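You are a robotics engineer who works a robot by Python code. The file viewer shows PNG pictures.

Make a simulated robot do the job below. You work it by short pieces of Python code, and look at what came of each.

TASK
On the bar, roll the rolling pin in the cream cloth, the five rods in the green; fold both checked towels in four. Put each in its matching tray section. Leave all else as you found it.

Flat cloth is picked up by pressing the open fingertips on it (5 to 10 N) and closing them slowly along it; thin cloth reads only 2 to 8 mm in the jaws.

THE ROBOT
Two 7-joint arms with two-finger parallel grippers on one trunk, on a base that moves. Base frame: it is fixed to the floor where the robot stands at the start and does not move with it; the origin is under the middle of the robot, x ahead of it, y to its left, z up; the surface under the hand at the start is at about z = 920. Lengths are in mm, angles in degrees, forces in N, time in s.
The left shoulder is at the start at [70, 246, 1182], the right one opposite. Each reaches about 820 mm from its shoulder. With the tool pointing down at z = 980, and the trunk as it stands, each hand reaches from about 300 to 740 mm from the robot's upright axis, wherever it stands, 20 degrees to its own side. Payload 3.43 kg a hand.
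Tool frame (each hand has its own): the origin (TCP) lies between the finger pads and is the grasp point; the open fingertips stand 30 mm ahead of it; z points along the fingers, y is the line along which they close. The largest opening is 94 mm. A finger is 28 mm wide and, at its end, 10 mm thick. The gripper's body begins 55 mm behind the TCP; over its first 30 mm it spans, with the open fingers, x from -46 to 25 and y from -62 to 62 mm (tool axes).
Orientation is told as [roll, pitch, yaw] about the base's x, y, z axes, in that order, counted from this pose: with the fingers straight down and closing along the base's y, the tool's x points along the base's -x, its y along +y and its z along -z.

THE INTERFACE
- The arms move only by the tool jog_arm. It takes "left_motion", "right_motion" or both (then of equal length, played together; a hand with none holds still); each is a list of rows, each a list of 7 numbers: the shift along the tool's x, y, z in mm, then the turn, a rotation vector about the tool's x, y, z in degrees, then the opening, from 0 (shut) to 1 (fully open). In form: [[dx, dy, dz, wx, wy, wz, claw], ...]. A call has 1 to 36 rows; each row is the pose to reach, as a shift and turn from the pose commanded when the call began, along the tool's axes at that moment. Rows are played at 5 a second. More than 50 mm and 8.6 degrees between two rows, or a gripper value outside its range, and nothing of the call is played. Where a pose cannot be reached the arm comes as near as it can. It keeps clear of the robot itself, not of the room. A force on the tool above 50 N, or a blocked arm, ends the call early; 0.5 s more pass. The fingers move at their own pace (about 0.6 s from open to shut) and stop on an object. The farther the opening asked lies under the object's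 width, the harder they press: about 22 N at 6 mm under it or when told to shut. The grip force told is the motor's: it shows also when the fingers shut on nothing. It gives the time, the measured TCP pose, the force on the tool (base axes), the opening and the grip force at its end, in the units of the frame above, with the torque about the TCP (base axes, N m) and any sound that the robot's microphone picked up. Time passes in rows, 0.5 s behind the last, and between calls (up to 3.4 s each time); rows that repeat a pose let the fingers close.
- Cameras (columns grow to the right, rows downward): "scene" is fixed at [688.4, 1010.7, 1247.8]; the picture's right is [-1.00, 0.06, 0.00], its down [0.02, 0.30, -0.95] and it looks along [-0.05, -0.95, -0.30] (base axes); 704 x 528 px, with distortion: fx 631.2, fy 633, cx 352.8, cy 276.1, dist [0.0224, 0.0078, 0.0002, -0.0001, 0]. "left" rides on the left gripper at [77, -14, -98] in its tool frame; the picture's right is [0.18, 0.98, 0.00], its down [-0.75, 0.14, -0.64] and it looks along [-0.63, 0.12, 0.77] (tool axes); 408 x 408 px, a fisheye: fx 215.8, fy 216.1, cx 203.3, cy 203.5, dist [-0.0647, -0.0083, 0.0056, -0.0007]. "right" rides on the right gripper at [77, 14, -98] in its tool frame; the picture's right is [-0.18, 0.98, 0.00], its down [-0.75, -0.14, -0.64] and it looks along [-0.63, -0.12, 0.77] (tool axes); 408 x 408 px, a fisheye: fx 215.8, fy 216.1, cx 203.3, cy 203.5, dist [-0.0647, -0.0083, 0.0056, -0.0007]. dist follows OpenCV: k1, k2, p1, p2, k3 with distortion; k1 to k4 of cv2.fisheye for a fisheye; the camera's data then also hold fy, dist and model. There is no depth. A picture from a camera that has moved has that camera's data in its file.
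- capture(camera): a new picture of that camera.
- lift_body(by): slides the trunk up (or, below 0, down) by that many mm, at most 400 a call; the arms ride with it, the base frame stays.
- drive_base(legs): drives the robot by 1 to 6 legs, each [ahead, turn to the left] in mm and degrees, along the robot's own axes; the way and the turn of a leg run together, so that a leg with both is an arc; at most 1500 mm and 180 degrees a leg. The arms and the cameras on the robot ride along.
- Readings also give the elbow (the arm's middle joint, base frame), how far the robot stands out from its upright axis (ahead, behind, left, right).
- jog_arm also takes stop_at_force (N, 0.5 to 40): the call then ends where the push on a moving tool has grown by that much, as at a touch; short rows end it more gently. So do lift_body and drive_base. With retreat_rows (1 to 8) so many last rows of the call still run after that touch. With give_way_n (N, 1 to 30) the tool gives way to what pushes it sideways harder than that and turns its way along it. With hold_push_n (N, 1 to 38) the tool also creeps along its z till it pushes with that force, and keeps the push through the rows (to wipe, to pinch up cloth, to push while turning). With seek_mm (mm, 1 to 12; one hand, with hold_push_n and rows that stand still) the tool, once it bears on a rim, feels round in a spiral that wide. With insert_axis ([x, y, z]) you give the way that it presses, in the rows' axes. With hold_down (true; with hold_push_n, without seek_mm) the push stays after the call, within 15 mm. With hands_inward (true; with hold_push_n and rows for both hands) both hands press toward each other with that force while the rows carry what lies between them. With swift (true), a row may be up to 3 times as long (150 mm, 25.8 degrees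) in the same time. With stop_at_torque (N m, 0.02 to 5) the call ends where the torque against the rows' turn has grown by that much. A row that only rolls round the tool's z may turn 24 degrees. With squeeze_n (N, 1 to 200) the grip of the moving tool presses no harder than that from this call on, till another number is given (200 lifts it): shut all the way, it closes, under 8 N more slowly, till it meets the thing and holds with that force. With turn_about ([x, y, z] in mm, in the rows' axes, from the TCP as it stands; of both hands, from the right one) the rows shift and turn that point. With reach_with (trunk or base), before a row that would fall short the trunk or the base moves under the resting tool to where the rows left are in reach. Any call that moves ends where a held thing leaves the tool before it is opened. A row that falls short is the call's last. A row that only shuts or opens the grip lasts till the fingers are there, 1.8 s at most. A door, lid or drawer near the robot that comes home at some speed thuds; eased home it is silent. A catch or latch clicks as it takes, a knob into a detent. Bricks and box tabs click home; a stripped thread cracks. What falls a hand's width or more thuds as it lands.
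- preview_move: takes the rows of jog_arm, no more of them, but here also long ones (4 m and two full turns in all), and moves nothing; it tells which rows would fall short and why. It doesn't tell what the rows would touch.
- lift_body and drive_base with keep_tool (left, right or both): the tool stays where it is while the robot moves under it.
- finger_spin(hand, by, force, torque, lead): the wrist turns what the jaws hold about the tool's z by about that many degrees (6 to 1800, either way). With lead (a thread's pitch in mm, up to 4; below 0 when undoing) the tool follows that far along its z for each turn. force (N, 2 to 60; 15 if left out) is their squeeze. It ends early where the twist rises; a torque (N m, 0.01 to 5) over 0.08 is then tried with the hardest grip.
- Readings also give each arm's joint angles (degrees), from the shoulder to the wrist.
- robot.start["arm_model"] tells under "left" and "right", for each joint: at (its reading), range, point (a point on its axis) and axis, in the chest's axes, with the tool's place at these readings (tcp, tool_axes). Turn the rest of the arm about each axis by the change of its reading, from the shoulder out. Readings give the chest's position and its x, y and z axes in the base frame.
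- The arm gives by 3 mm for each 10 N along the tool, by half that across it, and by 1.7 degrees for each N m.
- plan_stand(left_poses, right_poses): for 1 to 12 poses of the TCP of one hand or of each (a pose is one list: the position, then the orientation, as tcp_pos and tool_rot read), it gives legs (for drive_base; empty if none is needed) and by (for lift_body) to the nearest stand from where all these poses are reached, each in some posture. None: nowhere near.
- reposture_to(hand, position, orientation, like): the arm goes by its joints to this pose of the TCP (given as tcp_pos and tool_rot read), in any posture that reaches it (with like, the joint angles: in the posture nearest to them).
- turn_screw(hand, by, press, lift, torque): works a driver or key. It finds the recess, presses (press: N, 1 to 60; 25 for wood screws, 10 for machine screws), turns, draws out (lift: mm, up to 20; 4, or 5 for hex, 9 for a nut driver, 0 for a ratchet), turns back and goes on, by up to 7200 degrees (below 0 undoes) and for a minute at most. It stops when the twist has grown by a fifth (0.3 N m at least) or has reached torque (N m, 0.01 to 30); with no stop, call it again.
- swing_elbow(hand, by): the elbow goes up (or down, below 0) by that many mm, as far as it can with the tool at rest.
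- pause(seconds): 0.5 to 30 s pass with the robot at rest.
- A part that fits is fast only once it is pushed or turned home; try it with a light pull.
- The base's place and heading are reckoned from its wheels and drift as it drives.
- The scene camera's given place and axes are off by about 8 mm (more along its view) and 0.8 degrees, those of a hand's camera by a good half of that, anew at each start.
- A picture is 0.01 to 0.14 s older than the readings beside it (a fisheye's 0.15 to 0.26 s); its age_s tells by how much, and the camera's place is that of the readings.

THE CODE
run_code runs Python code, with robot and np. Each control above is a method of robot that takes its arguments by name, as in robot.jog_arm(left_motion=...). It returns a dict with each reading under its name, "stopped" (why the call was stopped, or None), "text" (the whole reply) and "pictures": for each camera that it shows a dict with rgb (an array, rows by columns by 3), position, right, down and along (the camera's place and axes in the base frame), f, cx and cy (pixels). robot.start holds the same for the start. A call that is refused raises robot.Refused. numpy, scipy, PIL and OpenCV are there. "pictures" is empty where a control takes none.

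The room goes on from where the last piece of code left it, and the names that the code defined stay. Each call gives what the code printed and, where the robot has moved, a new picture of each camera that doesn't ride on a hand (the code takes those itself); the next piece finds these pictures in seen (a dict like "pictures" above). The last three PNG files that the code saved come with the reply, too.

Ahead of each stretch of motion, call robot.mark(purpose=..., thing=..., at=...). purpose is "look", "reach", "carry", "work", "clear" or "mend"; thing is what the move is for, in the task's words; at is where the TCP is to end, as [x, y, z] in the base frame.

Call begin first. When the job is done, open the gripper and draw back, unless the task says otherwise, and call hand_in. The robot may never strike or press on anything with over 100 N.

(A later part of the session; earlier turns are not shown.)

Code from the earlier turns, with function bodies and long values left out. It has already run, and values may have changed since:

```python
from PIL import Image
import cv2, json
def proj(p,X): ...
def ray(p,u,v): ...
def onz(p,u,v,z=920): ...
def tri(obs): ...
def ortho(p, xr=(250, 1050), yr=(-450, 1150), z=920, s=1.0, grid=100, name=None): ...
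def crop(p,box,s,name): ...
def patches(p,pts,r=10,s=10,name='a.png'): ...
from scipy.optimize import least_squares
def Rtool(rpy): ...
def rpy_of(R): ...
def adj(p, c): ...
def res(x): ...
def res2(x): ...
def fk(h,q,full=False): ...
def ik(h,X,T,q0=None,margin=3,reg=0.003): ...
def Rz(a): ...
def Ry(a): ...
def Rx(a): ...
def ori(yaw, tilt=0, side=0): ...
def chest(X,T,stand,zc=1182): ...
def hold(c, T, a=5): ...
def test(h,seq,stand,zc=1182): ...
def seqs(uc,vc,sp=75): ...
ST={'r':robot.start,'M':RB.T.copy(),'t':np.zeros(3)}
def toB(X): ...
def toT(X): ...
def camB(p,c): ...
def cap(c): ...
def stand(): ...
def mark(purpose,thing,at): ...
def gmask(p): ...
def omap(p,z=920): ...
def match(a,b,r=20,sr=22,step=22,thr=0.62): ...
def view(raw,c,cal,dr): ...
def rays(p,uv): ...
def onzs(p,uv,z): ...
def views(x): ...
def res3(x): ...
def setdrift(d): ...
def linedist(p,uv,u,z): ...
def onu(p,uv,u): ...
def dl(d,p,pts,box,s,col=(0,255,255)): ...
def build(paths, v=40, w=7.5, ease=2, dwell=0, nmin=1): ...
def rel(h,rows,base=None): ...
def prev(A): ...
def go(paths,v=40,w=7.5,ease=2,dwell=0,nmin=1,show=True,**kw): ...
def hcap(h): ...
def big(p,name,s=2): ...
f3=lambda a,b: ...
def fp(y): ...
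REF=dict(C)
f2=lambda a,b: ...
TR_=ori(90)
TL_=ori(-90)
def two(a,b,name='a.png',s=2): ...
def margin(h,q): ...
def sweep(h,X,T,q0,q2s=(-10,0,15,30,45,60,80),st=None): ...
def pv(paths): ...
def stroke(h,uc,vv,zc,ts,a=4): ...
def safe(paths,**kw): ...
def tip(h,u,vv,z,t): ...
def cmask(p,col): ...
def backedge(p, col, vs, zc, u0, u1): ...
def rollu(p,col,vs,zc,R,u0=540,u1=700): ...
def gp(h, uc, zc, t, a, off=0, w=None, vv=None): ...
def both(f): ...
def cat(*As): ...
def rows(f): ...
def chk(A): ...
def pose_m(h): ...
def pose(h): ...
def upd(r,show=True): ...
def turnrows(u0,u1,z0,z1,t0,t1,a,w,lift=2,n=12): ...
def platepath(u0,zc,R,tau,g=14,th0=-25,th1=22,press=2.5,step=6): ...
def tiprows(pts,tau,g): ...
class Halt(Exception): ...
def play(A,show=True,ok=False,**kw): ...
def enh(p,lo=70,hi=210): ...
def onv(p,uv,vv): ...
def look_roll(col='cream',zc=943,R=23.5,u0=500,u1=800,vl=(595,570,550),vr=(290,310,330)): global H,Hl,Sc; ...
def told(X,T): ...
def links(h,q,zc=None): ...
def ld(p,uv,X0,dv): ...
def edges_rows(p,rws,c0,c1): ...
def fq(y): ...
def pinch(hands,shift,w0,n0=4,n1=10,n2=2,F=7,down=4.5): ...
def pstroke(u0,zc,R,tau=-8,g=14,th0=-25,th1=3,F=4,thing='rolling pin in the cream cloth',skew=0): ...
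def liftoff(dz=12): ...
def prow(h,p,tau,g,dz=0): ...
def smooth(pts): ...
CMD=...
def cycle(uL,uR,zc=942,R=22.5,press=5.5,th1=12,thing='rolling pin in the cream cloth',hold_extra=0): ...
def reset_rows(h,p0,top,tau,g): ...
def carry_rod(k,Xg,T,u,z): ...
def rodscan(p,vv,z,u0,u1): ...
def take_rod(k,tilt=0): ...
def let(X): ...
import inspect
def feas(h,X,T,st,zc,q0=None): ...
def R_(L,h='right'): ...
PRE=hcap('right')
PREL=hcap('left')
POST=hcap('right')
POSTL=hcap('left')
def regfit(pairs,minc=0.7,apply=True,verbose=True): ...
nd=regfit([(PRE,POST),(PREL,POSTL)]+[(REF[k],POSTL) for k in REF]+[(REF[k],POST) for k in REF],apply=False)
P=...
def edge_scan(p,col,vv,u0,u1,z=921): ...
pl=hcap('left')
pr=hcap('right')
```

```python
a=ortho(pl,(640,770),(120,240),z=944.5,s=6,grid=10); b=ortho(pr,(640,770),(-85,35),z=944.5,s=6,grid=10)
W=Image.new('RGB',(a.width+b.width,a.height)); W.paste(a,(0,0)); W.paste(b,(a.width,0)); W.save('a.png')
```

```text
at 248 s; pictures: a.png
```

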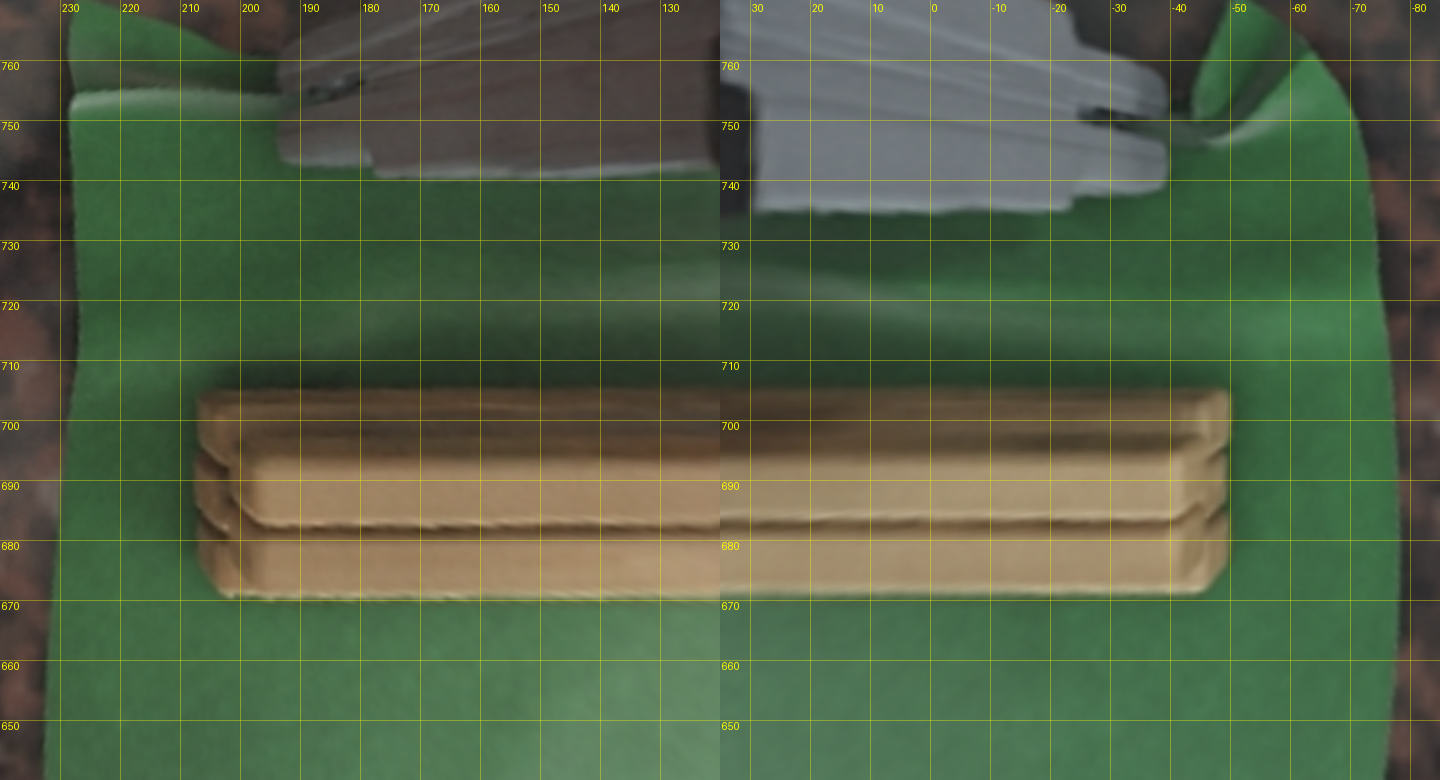

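```python
VV={'left':168,'right':-14}
pts={'right':[(748,930,0),(735,954,-10),(712,968,-20),(690,969,-30),(672,959,-38),(663,946,-42)],
     'left':[(752,930,0),(738,956,-10),(713,971,-20),(689,972,-30),(670,960,-38),(660,944,-42)]}
P={h:[tip(h,u,VV[h],z,t)+(0,) for u,z,t in pts[h]] for h in pts}
mark('work','fold the green cloth over the rods',P['left'][-1][0])
safe(P,v=14,w=5)
pl=hcap('left');pr=hcap('right'); two(pl,pr)
```

```text
t 252.1 stopped: None stand [184.1 251.  -15.3] chest z 1184.3
  left [638.6 169.4 962.3] z [ 0.67 -0.   -0.74] y [ 0.74 -0.01  0.67] w 2.2 gf 6.8 F [-3.9, 0.5, -0.6] q [129   1  47 119 -89 -74  65]
  right [642.4 -14.3 967.3] z [ 0.67 -0.   -0.74] y [-0.74 -0.01 -0.67] w 2.8 gf 8.3 F [0.2, -0.8, 5.9] q [ 135   28   28  127 -132  -39   31]
   ['stops so far: 2, the hardest at 62 N']
at 252 s; pictures: scene, a.png
```

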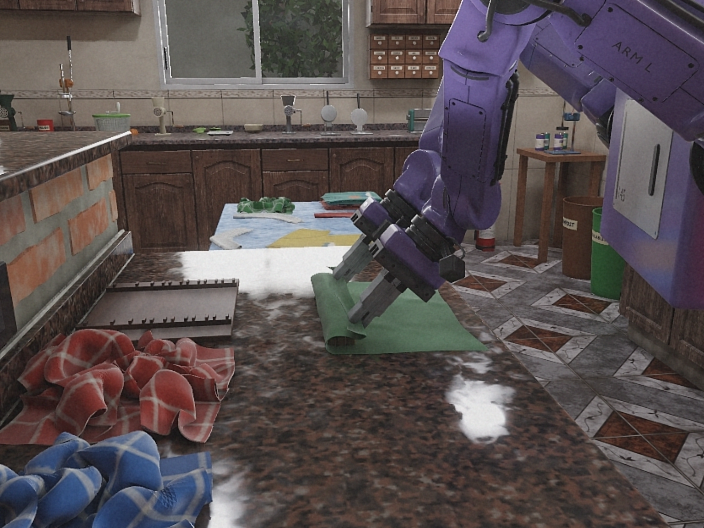

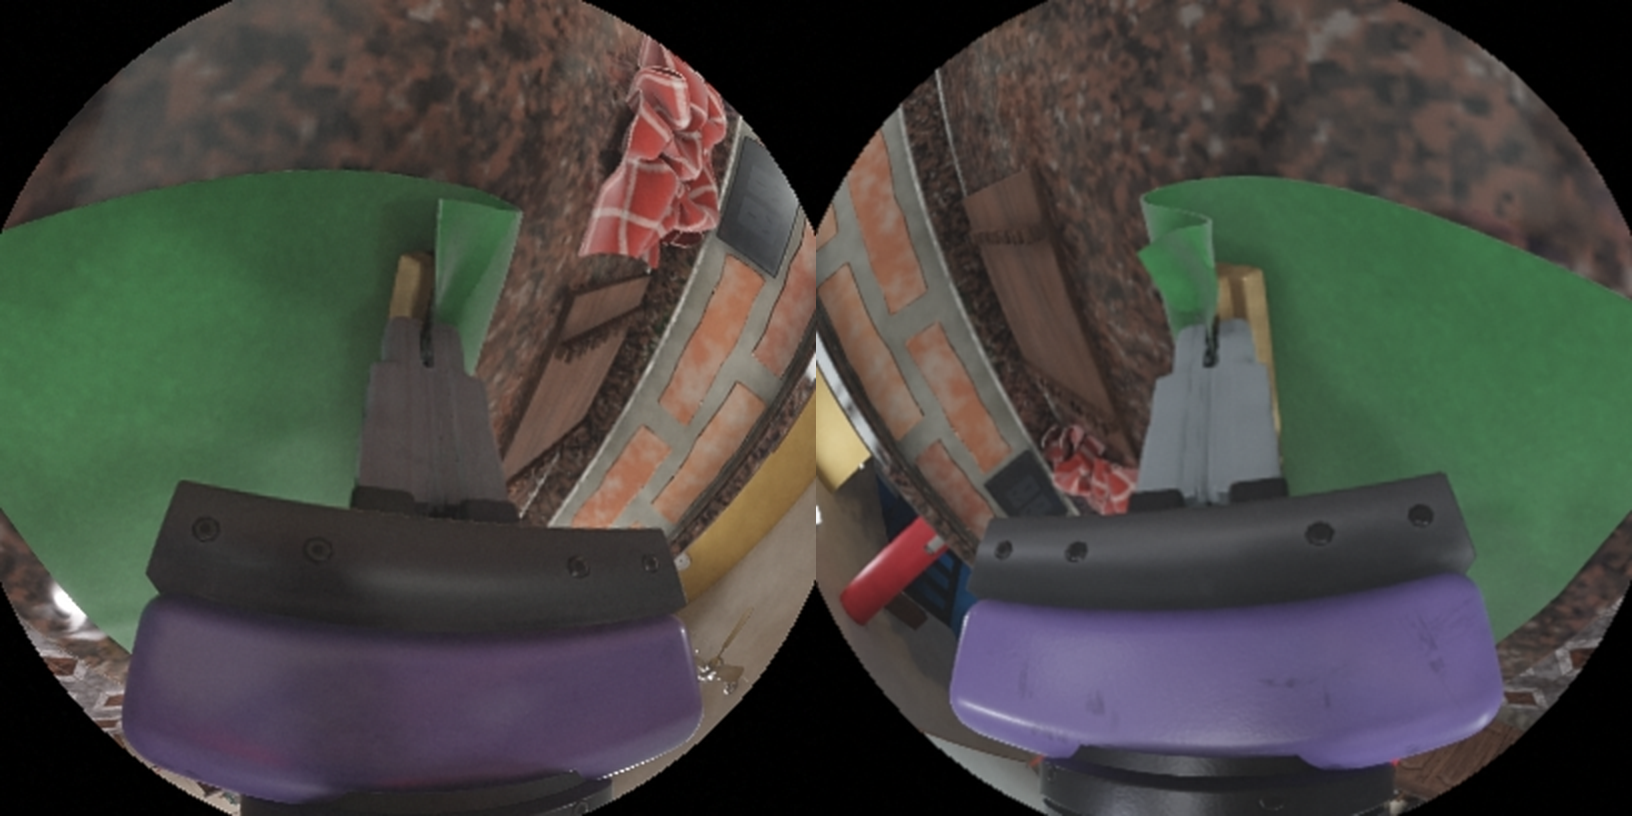

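```python
def zoom2(pl,pr,box=(140,60,300,200),s=5,name='a.png',lo=20,hi=170):
    bl=box; br=(408-box[2],box[1],408-box[0],box[3])
    a=crop(enh(pl,lo,hi),bl,s,'t1.png'); b=crop(enh(pr,lo,hi),br,s,'t1.png')
    W=Image.new('RGB',(a.width*2,a.height)); W.paste(a,(0,0)); W.paste(b,(a.width,0)); 
    import os; os.remove('t1.png'); W.save(name); return W
def stackpts(uc=680):
    return [(uc-17.5,921),(uc-17.5,932.7),(uc-9.5,932.7),(uc-9.5,944.5),(uc+14,944.5),(uc+14,932.7),(uc+17.5,932.7),(uc+17.5,921)]
for p,vv in((pl,199),(pr,-43)):
    print(np.round(proj(p,[(u,vv,z) for u,z in stackpts()]),1).tolist())
zoom2(pl,pr)
s=cap('scene'); crop(enh(s,20,170),(290,250,410,370),8,'b.png')
```

```text
[[199.1, 126.3], [210.6, 132.6], [218.8, 131.4], [231.4, 138.4], [251.5, 135.1], [239.5, 128.7], [242.2, 128.4], [231.2, 122.8]]
[[218.6, 128.0], [208.1, 133.8], [199.7, 132.4], [188.0, 138.8], [166.9, 135.2], [178.2, 129.4], [175.4, 129.0], [185.8, 123.9]]
at 252 s; pictures: a.png, b.png
```

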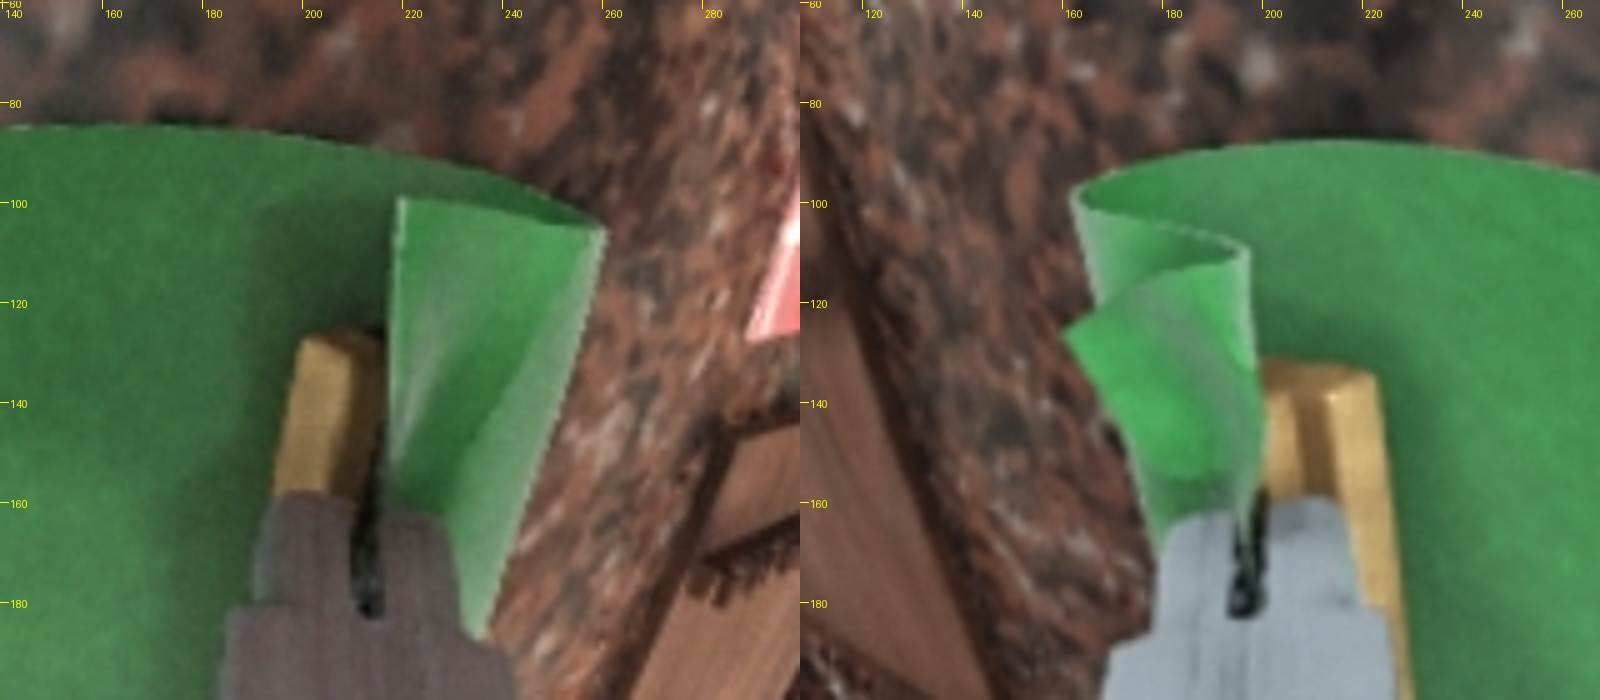

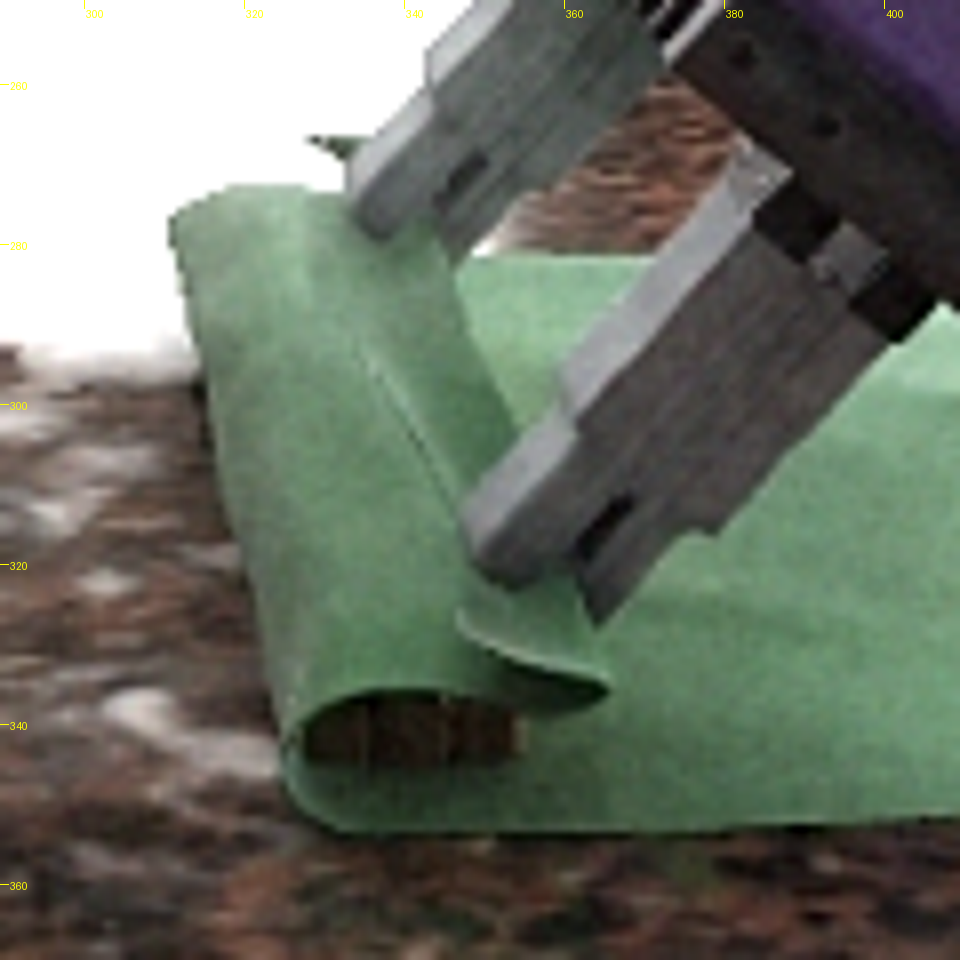

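```python
mark('clear','flap of the green cloth',(612,168,985))
A={}
for h in('left','right'):
    X,T=pose_m(h); CMD[h]=None; T=ori(90 if h=='right' else -90,-42)
    A[h]=[(X-T[:,2]*1,T,0.0),(X-T[:,2]*2+np.array([-2,0,0]),T,14/94),(X-T[:,2]*5+np.array([-3,0,0]),T,16/94),(X-T[:,2]*12+np.array([-5,0,-2]),T,18/94),(X-T[:,2]*22+np.array([-7,0,-3]),T,22/94),(X-T[:,2]*32+np.array([-7,0,-2]),T,30/94),(X-T[:,2]*40+np.array([-5,0,2]),T,40/94)]
if chk(A): play(A)
pl=hcap('left');pr=hcap('right'); zoom2(pl,pr)
s=cap('scene'); crop(enh(s,20,170),(290,250,410,370),8,'b.png')
```

```text
t 254.1 stopped: None stand [184.1 251.  -15.3] chest z 1184.9
  left [607.3 169.3 994.4] z [ 0.67 -0.   -0.75] y [0.75 0.   0.67] w 39.6 gf 0.0 F [-4.2, 1.2, -1.6] q [134   2  52 124 -82 -76  67]
  right [611.2 -14.9 996.4] z [ 0.66  0.   -0.75] y [-0.75  0.   -0.66] w 39.6 gf 0.2 F [-0.2, -1.1, -0.9] q [ 145   30   25  134 -126  -38   28]
   ['stops so far: 2, the hardest at 62 N']
at 254 s; pictures: scene, a.png, b.png
```

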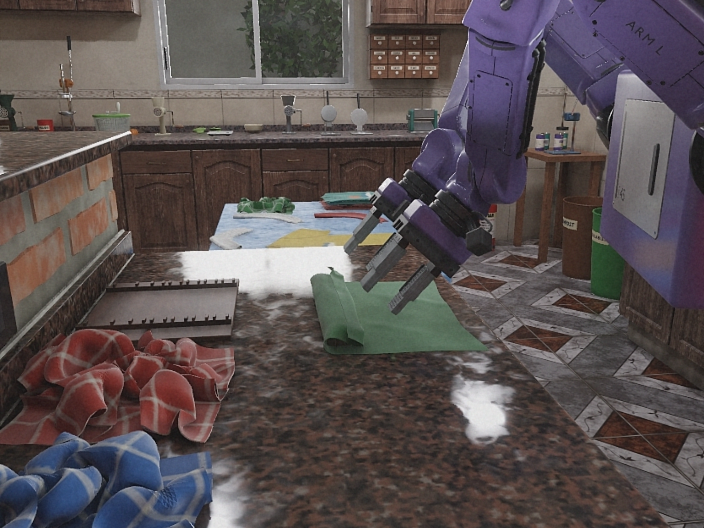

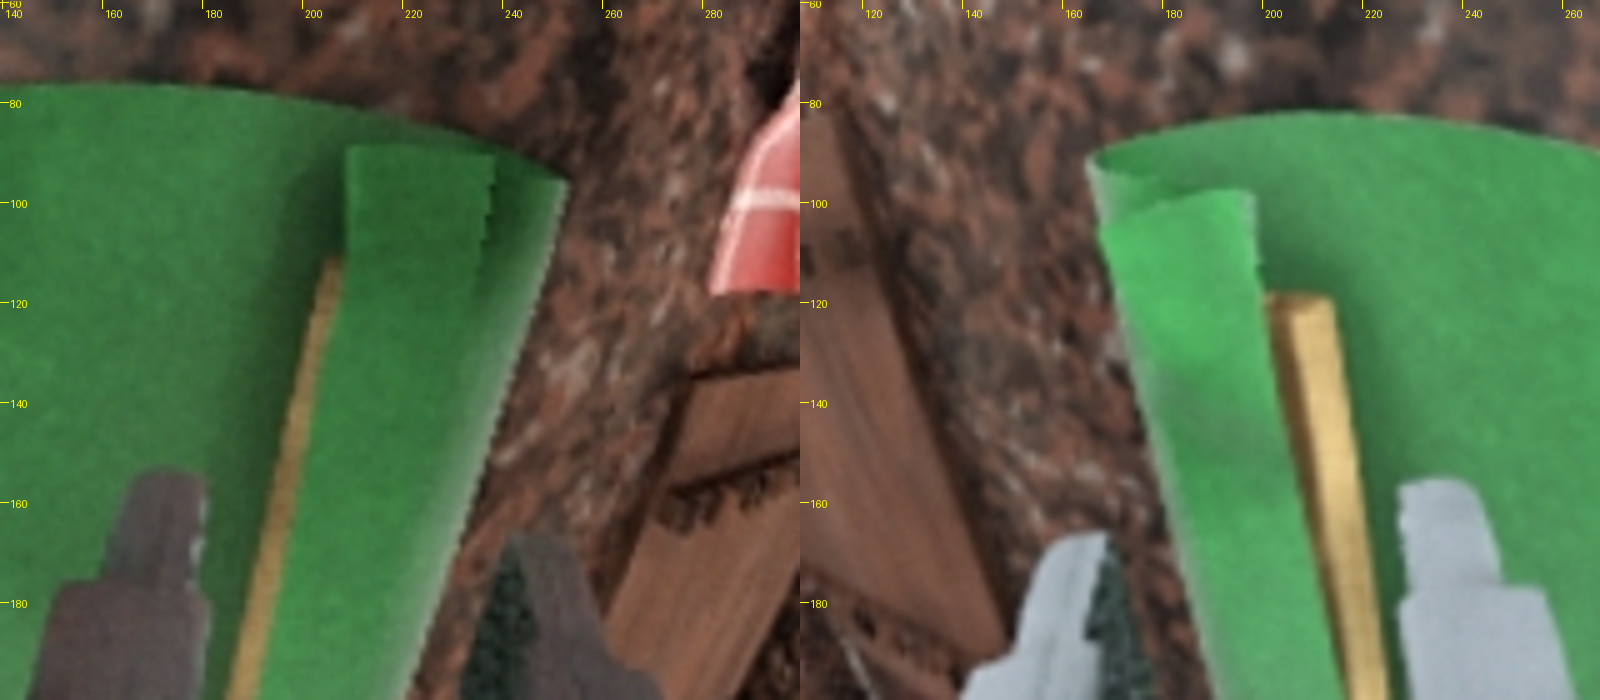

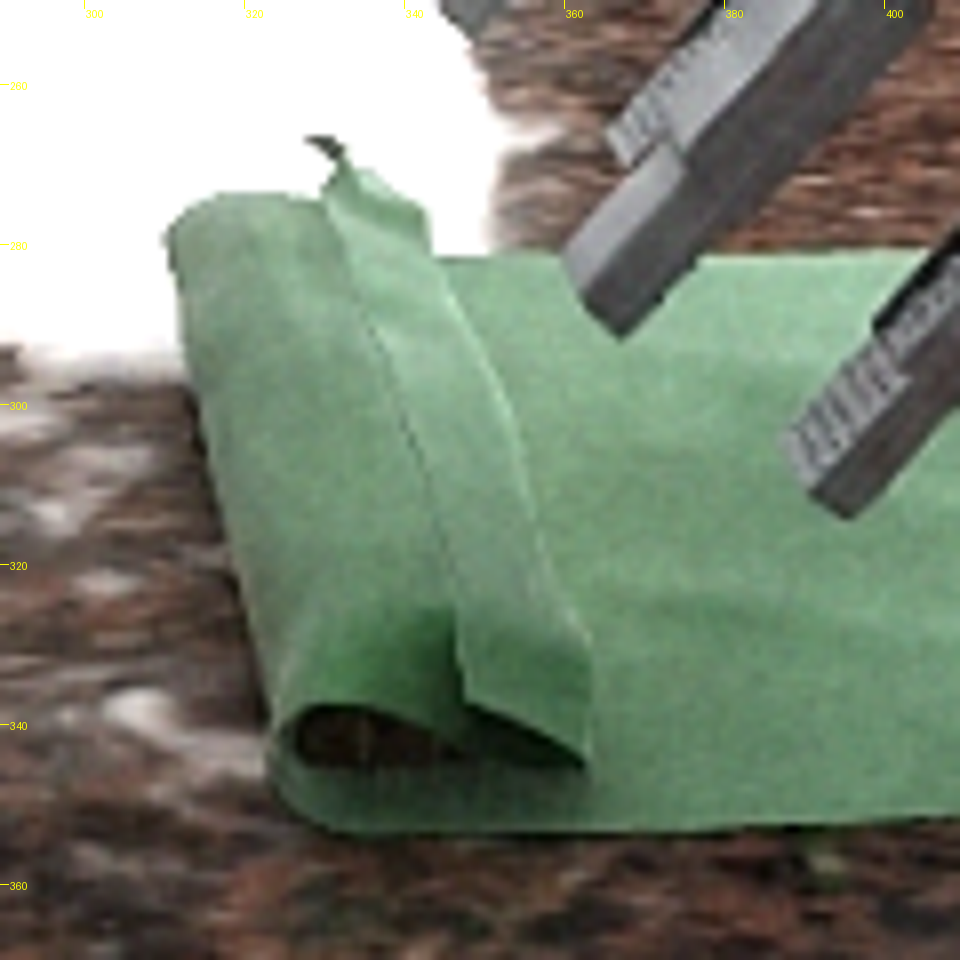

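```python
print('L A bottom',onz(pl,203.5,114,922.5),onz(pl,192,160,922.5),onz(pl,185.5,195,922.5))
print('R A bottom',onz(pr,214.5,122,922.5),onz(pr,219.5,160,922.5),onz(pr,224,195,922.5))
print('R A top',onz(pr,207.5,122,932),onz(pr,213,160,932),onz(pr,218.5,195,932))
for z in(935,942,948): print(z,'flap L',np.round(onz(pl,205,140,z)),np.round(onz(pl,197,170,z)),np.round(onz(pl,191,197,z)),'R',np.round(onz(pr,203,140,z)),np.round(onz(pr,208.5,170,z)),np.round(onz(pr,214,197,z)))
for vv,(a,b) in((168,(362,329)),(76,(353,300)),(-14,(343,279))): print(vv,onv(s,a,b,vv))
print(np.round(proj(s,[(662.5,199,921),(698,199,921),(670.5,199,944.5)]),1))
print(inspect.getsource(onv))
```

```text
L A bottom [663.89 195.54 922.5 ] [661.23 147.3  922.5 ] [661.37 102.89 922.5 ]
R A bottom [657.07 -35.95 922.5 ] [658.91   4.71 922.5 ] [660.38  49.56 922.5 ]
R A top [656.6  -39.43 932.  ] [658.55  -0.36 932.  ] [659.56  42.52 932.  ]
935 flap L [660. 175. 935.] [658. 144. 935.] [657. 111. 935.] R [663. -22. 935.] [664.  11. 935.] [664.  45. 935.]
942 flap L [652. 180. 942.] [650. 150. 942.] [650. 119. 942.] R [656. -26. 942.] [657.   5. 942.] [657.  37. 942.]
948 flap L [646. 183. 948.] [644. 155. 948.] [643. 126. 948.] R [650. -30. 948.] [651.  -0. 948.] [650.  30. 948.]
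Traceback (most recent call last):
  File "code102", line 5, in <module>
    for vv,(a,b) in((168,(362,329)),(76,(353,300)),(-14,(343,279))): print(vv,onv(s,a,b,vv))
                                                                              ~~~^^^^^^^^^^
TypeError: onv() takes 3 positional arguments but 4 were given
at 254 s; pictures: none, as the robot has not moved
```

```python
VV={'left':143,'right':9}
st=stand()
for zc in(1185,1250):
    for uc in(665,640,615,590,565):
        s_=''
        for h in('left','right'):
            s_+=' | '+h[0]+' '
            for t in(45,35,0,-45,-55):
                X,T,_=gp(h,uc,950,t,12); e,q=feas(h,X,T,st,zc); s_+='%3d '%round(e)
            X,T,_=gp(h,uc,950,-55,-18); e,q=feas(h,X,T,st,zc); s_+='(%3d) '%round(e)
        print(zc,uc,s_)
for uc in(665,620,580):
    print(uc,pv({'left':[gp('left',uc,960,-55,-18)[:2],gp('left',uc,950,0,12)[:2],gp('left',uc,950,35,12)[:2],gp('left',uc,950,0,12)[:2],gp('left',uc,950,-55,12)[:2]],
            'right':[gp('right',uc,950,35,12)[:2],gp('right',uc,950,0,12)[:2],gp('right',uc,950,-55,12)[:2],gp('right',uc,950,-55,-18)[:2],gp('right',uc,950,35,12)[:2]]}))
```

```text
1185 665  | l   0   0   0   0   0 (  0)  | r   7   0   0   0   0 (  0) 
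1185 640  | l   0   0   0   0   0 (  0)  | r   0   0   0   0   0 (  0) 
1185 615  | l   0   0   0   0   0 (  0)  | r   0   0   0   0   0 ( 22) 
1185 590  | l   0   0   0   0   0 (  0)  | r   0   0   0   1  14 ( 51) 
1185 565  | l   0   0   0   0   0 (  0)  | r   0   0   0  30  40 ( 81) 
1250 665  | l   0   0   0   0   0 (  0)  | r  18   0   0   0   0 (  0) 
1250 640  | l   0   0   0   0   0 (  0)  | r   0   0   0   0   0 (  0) 
1250 615  | l   0   0   0   0   0 (  0)  | r   0   0   0   0   0 (  0) 
1250 590  | l   0   0   0   0   0 (  0)  | r   0   0   0   0   0 (  8) 
1250 565  | l   0   0   0   0   0 (  0)  | r   0   0   0   0   0 ( 31) 
665 every row is in reach
620 every row is in reach
580 right hand would fall short: row 3, 4, 5 (row 3: joint 4 at its end (1 is at the shoulder); short by 2.0 mm and 3.0 degrees; another posture of the arm reaches the last pose; with reach_with the robot looks for a place from which the rows are in reach)
at 254 s; pictures: scene
```

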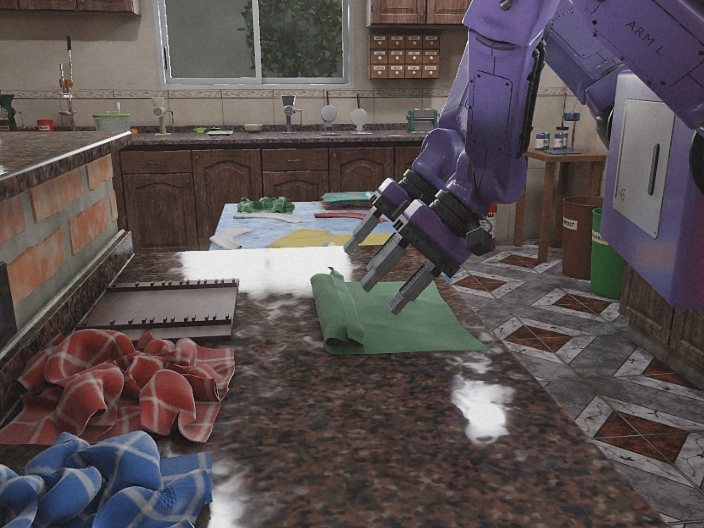

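```python
UA={'left':661.5,'right':658.5}
def nf(h,du,z,w,t=0):  # near fingertip's inner edge at UA+du, height z
    T=ori(90 if h=='right' else -90,t); e=Ry(t)@np.array([1.,0,0])
    return (np.array([UA[h]+du,VV[h],z])+e*w/2-30*T[:,2],T,w)
mark('reach','rods in the green cloth',(679,143,953.5))
A1=build(both(lambda h:[nf(h,-25,964,50,-22),nf(h,6,958,58,0)]),v=20,w=7,ease=1)
A2=rows(lambda h:[nf(h,6,951,58),nf(h,3,945.5,58),nf(h,-1,940,58),nf(h,-3,934,58),nf(h,-3,928,58),nf(h,-3,923.5,58),nf(h,-3,923.5,58)])
A=cat(A1,A2)
if chk(A): play(A)
pl=hcap('left');pr=hcap('right'); zoom2(pl,pr,(120,70,300,210),4)
s=cap('scene'); crop(enh(s,20,170),(290,250,410,370),8,'b.png')
```

```text
t 257.5 stopped: None stand [184.1 251.  -15.3] chest z 1185.4
  left [687.9 143.  953.3] z [-0. -0. -1.] y [ 1.  0. -0.] w 57.6 gf 0.1 F [-0.8, -0.8, 1.2] q [109  14  60  86 -46 -79  10]
  right [684.8   9.2 953.6] z [ 0.   -0.01 -1.  ] y [-1.  0. -0.] w 57.6 gf 0.0 F [-0.3, 0.0, 0.6] q [122  12  38  86 -30 -65 -42]
   ['stops so far: 2, the hardest at 62 N']
at 258 s; pictures: scene, a.png, b.png
```

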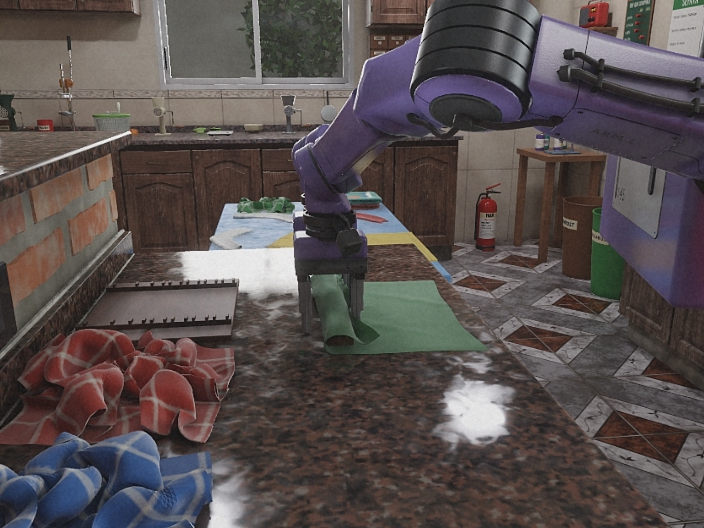

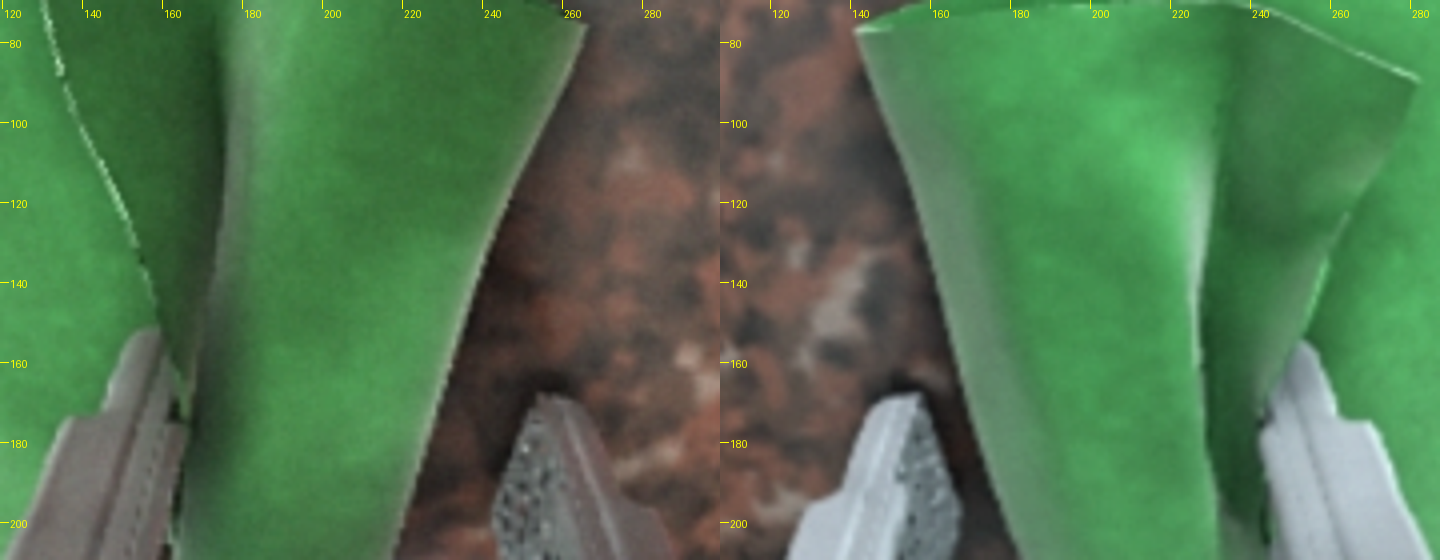

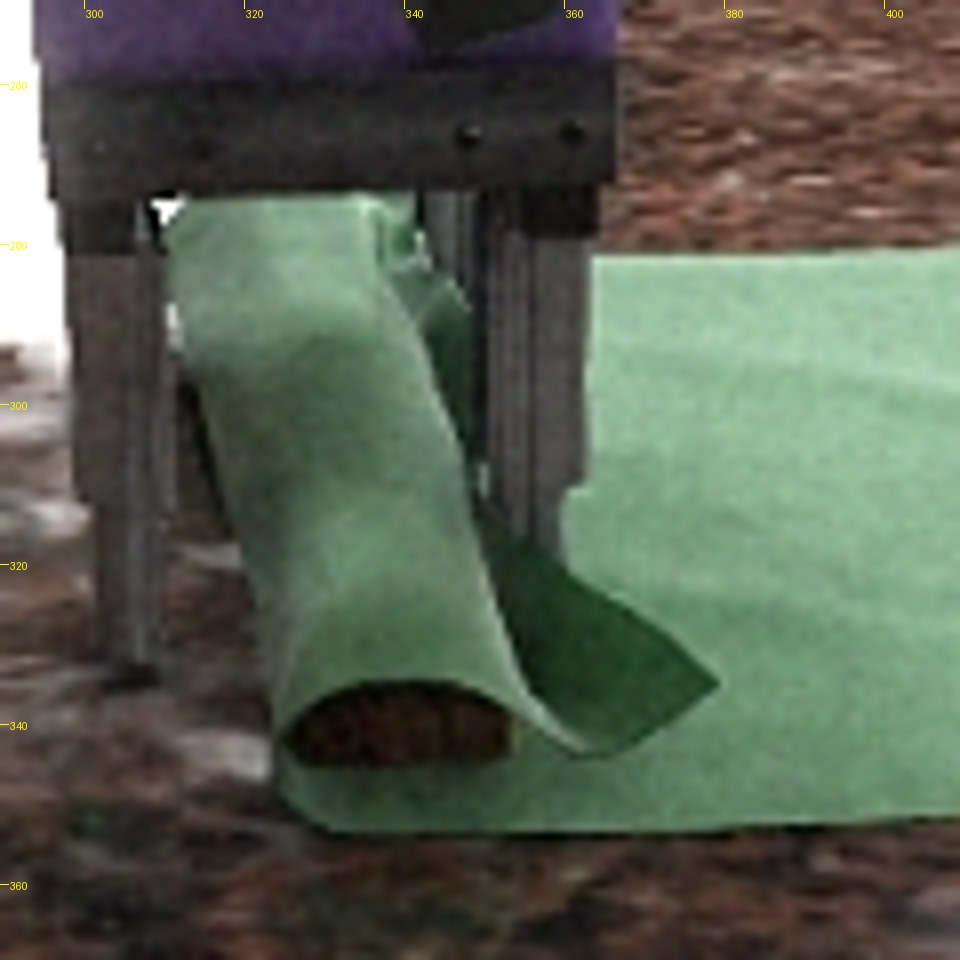

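```python
DU={'left':1.5,'right':-1.5}
def pb(h,uc,zc,t,a,w,off=0): return gp(h,uc+DU[h],zc,t,a,off,w)
def fdepth(t,w,a): t=np.radians(abs(t)); return (w/2+10)*np.sin(t)+a*np.cos(t)
POLY=np.array([(-17.6,-11.7),(-17.6,0),(-12,11.7),(14,11.7),(17.6,0),(17.6,-11.7)])
def support(ph): ph=np.radians(ph); return max(-(POLY[:,0]*np.sin(ph)+POLY[:,1]*np.cos(ph)))
def prof(n,e=2.):
    sp=np.minimum(1,np.minimum(np.arange(1,n+1),np.arange(n,0,-1))/e); return np.cumsum(sp)/sp.sum()
mark('work','roll the rods in the green cloth',(650,143,962))
Ac=rows(lambda h:[pb(h,u,932.7,0,9.2,w) for u,w in((684,52),(681,46),(678.5,40),(677.6,35),(677.6,29),(677.6,29))])
play(Ac)
pl=hcap('left');pr=hcap('right')
wl,wr=ST['r']['left_grip_width'],ST['r']['right_grip_width']
if 34<wl<43 and 34<wr<43:
    A=rows(lambda h:[pb(h,677.6-17*k,921+max(fdepth(-52*k,38,9.2)+1.8,support(52*k)+1),-52*k,9.2,29) for k in prof(9)])
    if chk(A): play(A)
pl=hcap('left');pr=hcap('right'); zoom2(pl,pr,(120,40,300,210),4)
s=cap('scene'); crop(enh(s,20,170),(300,250,420,370),8,'b.png')
```

```text
t 260.6 stopped: None stand [184.1 251.  -15.3] chest z 1185.4
  left [677.5 142.7 953.9] z [-0. -0. -1.] y [ 1.   -0.01 -0.  ] w 35.4 gf 20.6 F [-5.2, 1.4, 1.2] q [110  14  60  88 -46 -78  11]
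  right [676.9   7.4 953.8] z [ 0.    0.01 -1.  ] y [-1.    0.01 -0.  ] w 35.4 gf 20.1 F [3.6, -1.8, 0.0] q [123  13  37  88 -31 -64 -42]
   ['stops so far: 2, the hardest at 62 N']
t 263.6 stopped: None stand [184.1 251.  -15.3] chest z 1185.2
  left [645.9 143.6 962.8] z [ 0.79 -0.   -0.62] y [ 0.62 -0.    0.79] w 35.4 gf 21.5 F [-6.5, 5.7, -3.5] q [129  -9  45 115 -91 -79  76]
  right [643.4   7.5 964.9] z [ 0.79 -0.   -0.61] y [-0.61  0.01 -0.79] w 35.2 gf 19.2 F [1.4, -6.0, 0.8] q [ 132   24   28  130 -147  -52   55]
   ['stops so far: 2, the hardest at 62 N']
at 264 s; pictures: scene, a.png, b.png
```

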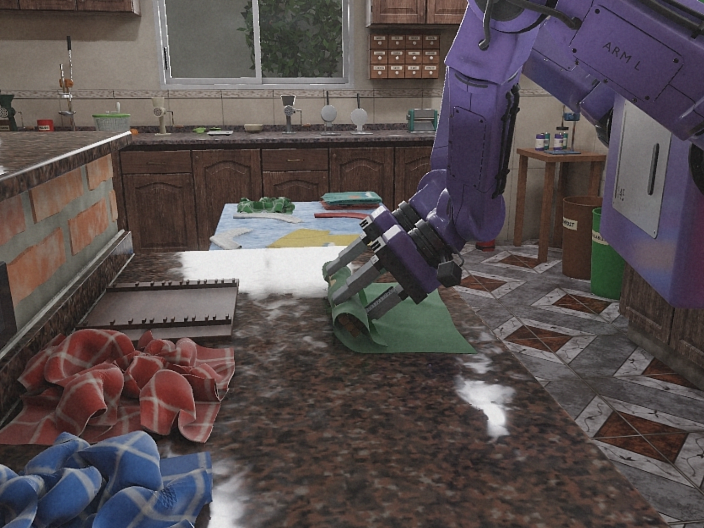

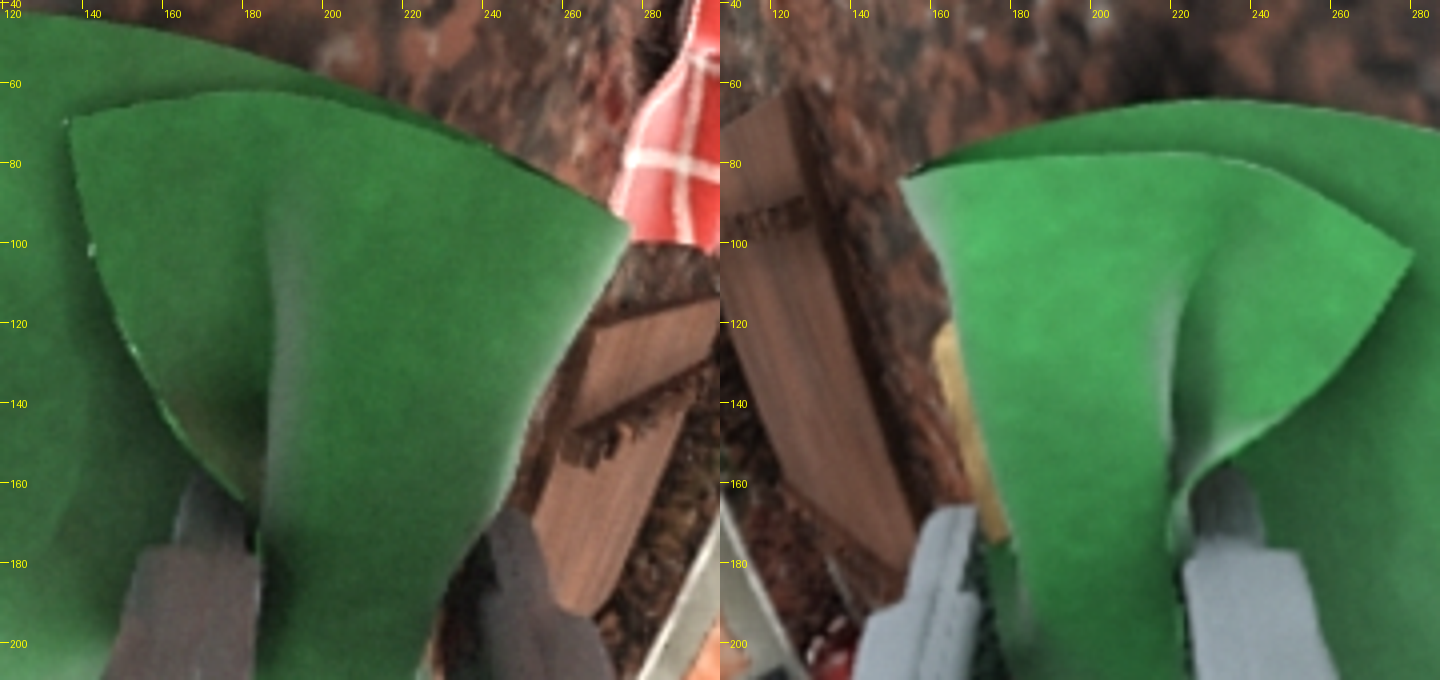

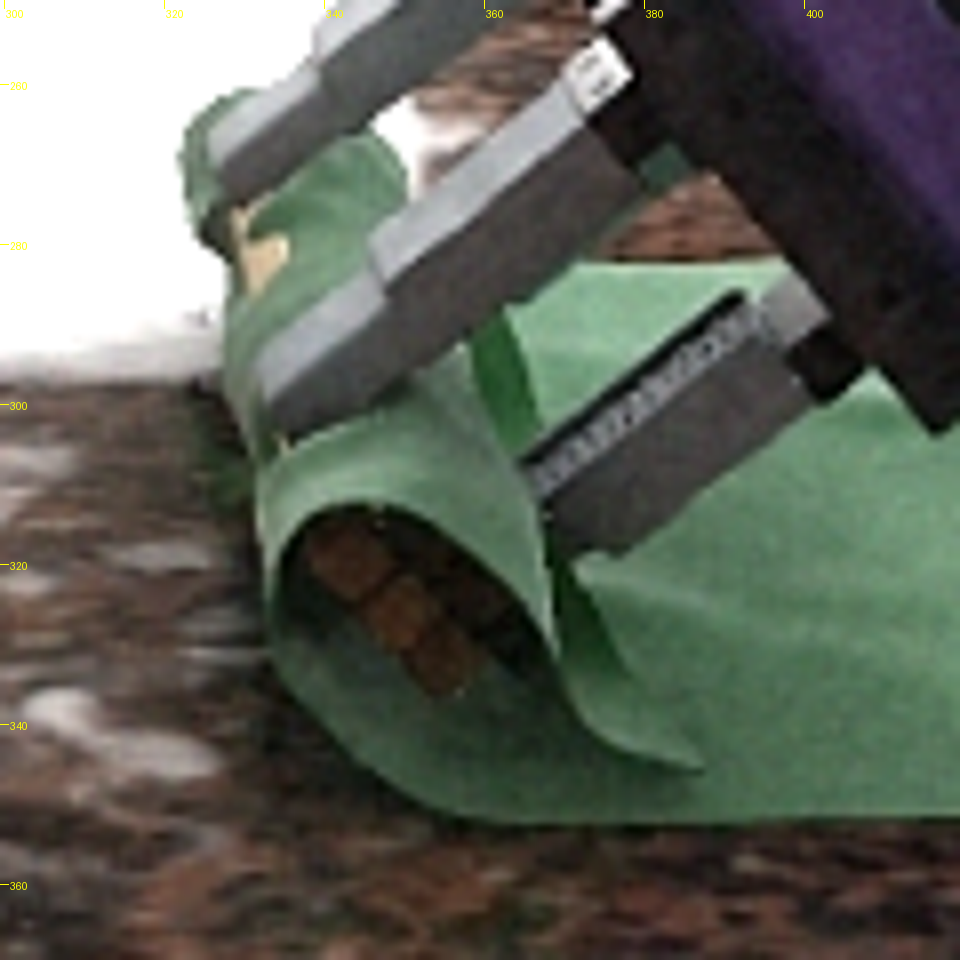

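```python
def outline(p,pts,col=(255,255,0)): 
    return np.round(proj(p,pts),1)
zoom2(pl,pr,(150,60,290,260),6,'a.png',10,150)
crop(enh(s,10,150),(315,255,375,315),14,'b.png')
ph=np.radians(52); Oz=921+fdepth(52,38,9.2)+1.8
W_=[(659.5+x*np.cos(ph)-y*np.sin(ph),Oz+x*np.sin(ph)+y*np.cos(ph)) for x,y in POLY]
print(np.round(W_,1))
for vv in(-42,-20,0): print(vv,outline(pr,[(u,vv,z) for u,z in W_]).tolist())
for vv in(197,143,60,30,9): print(vv,outline(s,[(u,vv,z) for u,z in W_]).tolist())
```

```text
[[657.9 930.2]
 [648.7 937.4]
 [642.9 949.1]
 [658.9 969.6]
 [670.3 965.2]
 [679.6 958. ]]
-42 [[217.8, 105.7], [219.1, 110.1], [210.1, 117.1], [162.4, 126.6], [160.0, 121.6], [163.3, 116.2]]
-20 [[223.1, 136.5], [224.7, 143.5], [216.8, 153.2], [172.4, 160.9], [169.2, 153.2], [171.5, 145.7]]
0 [[227.1, 162.2], [228.8, 170.7], [221.8, 181.8], [180.7, 188.3], [177.0, 179.0], [178.6, 170.2]]
197 [[357.8, 336.7], [364.8, 331.2], [369.2, 322.6], [357.1, 308.3], [348.3, 312.0], [341.2, 317.5]]
143 [[352.4, 321.8], [359.0, 316.6], [363.1, 308.5], [351.6, 295.0], [343.4, 298.3], [336.7, 303.6]]
60 [[345.2, 302.0], [351.2, 297.2], [355.0, 289.8], [344.4, 277.2], [336.8, 280.3], [330.8, 285.1]]
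30 [[342.9, 295.7], [348.7, 291.0], [352.4, 283.7], [342.1, 271.5], [334.7, 274.5], [328.8, 279.2]]
9 [[341.4, 291.4], [347.1, 286.9], [350.7, 279.7], [340.6, 267.7], [333.3, 270.6], [327.6, 275.3]]
at 264 s; pictures: a.png, b.png
```

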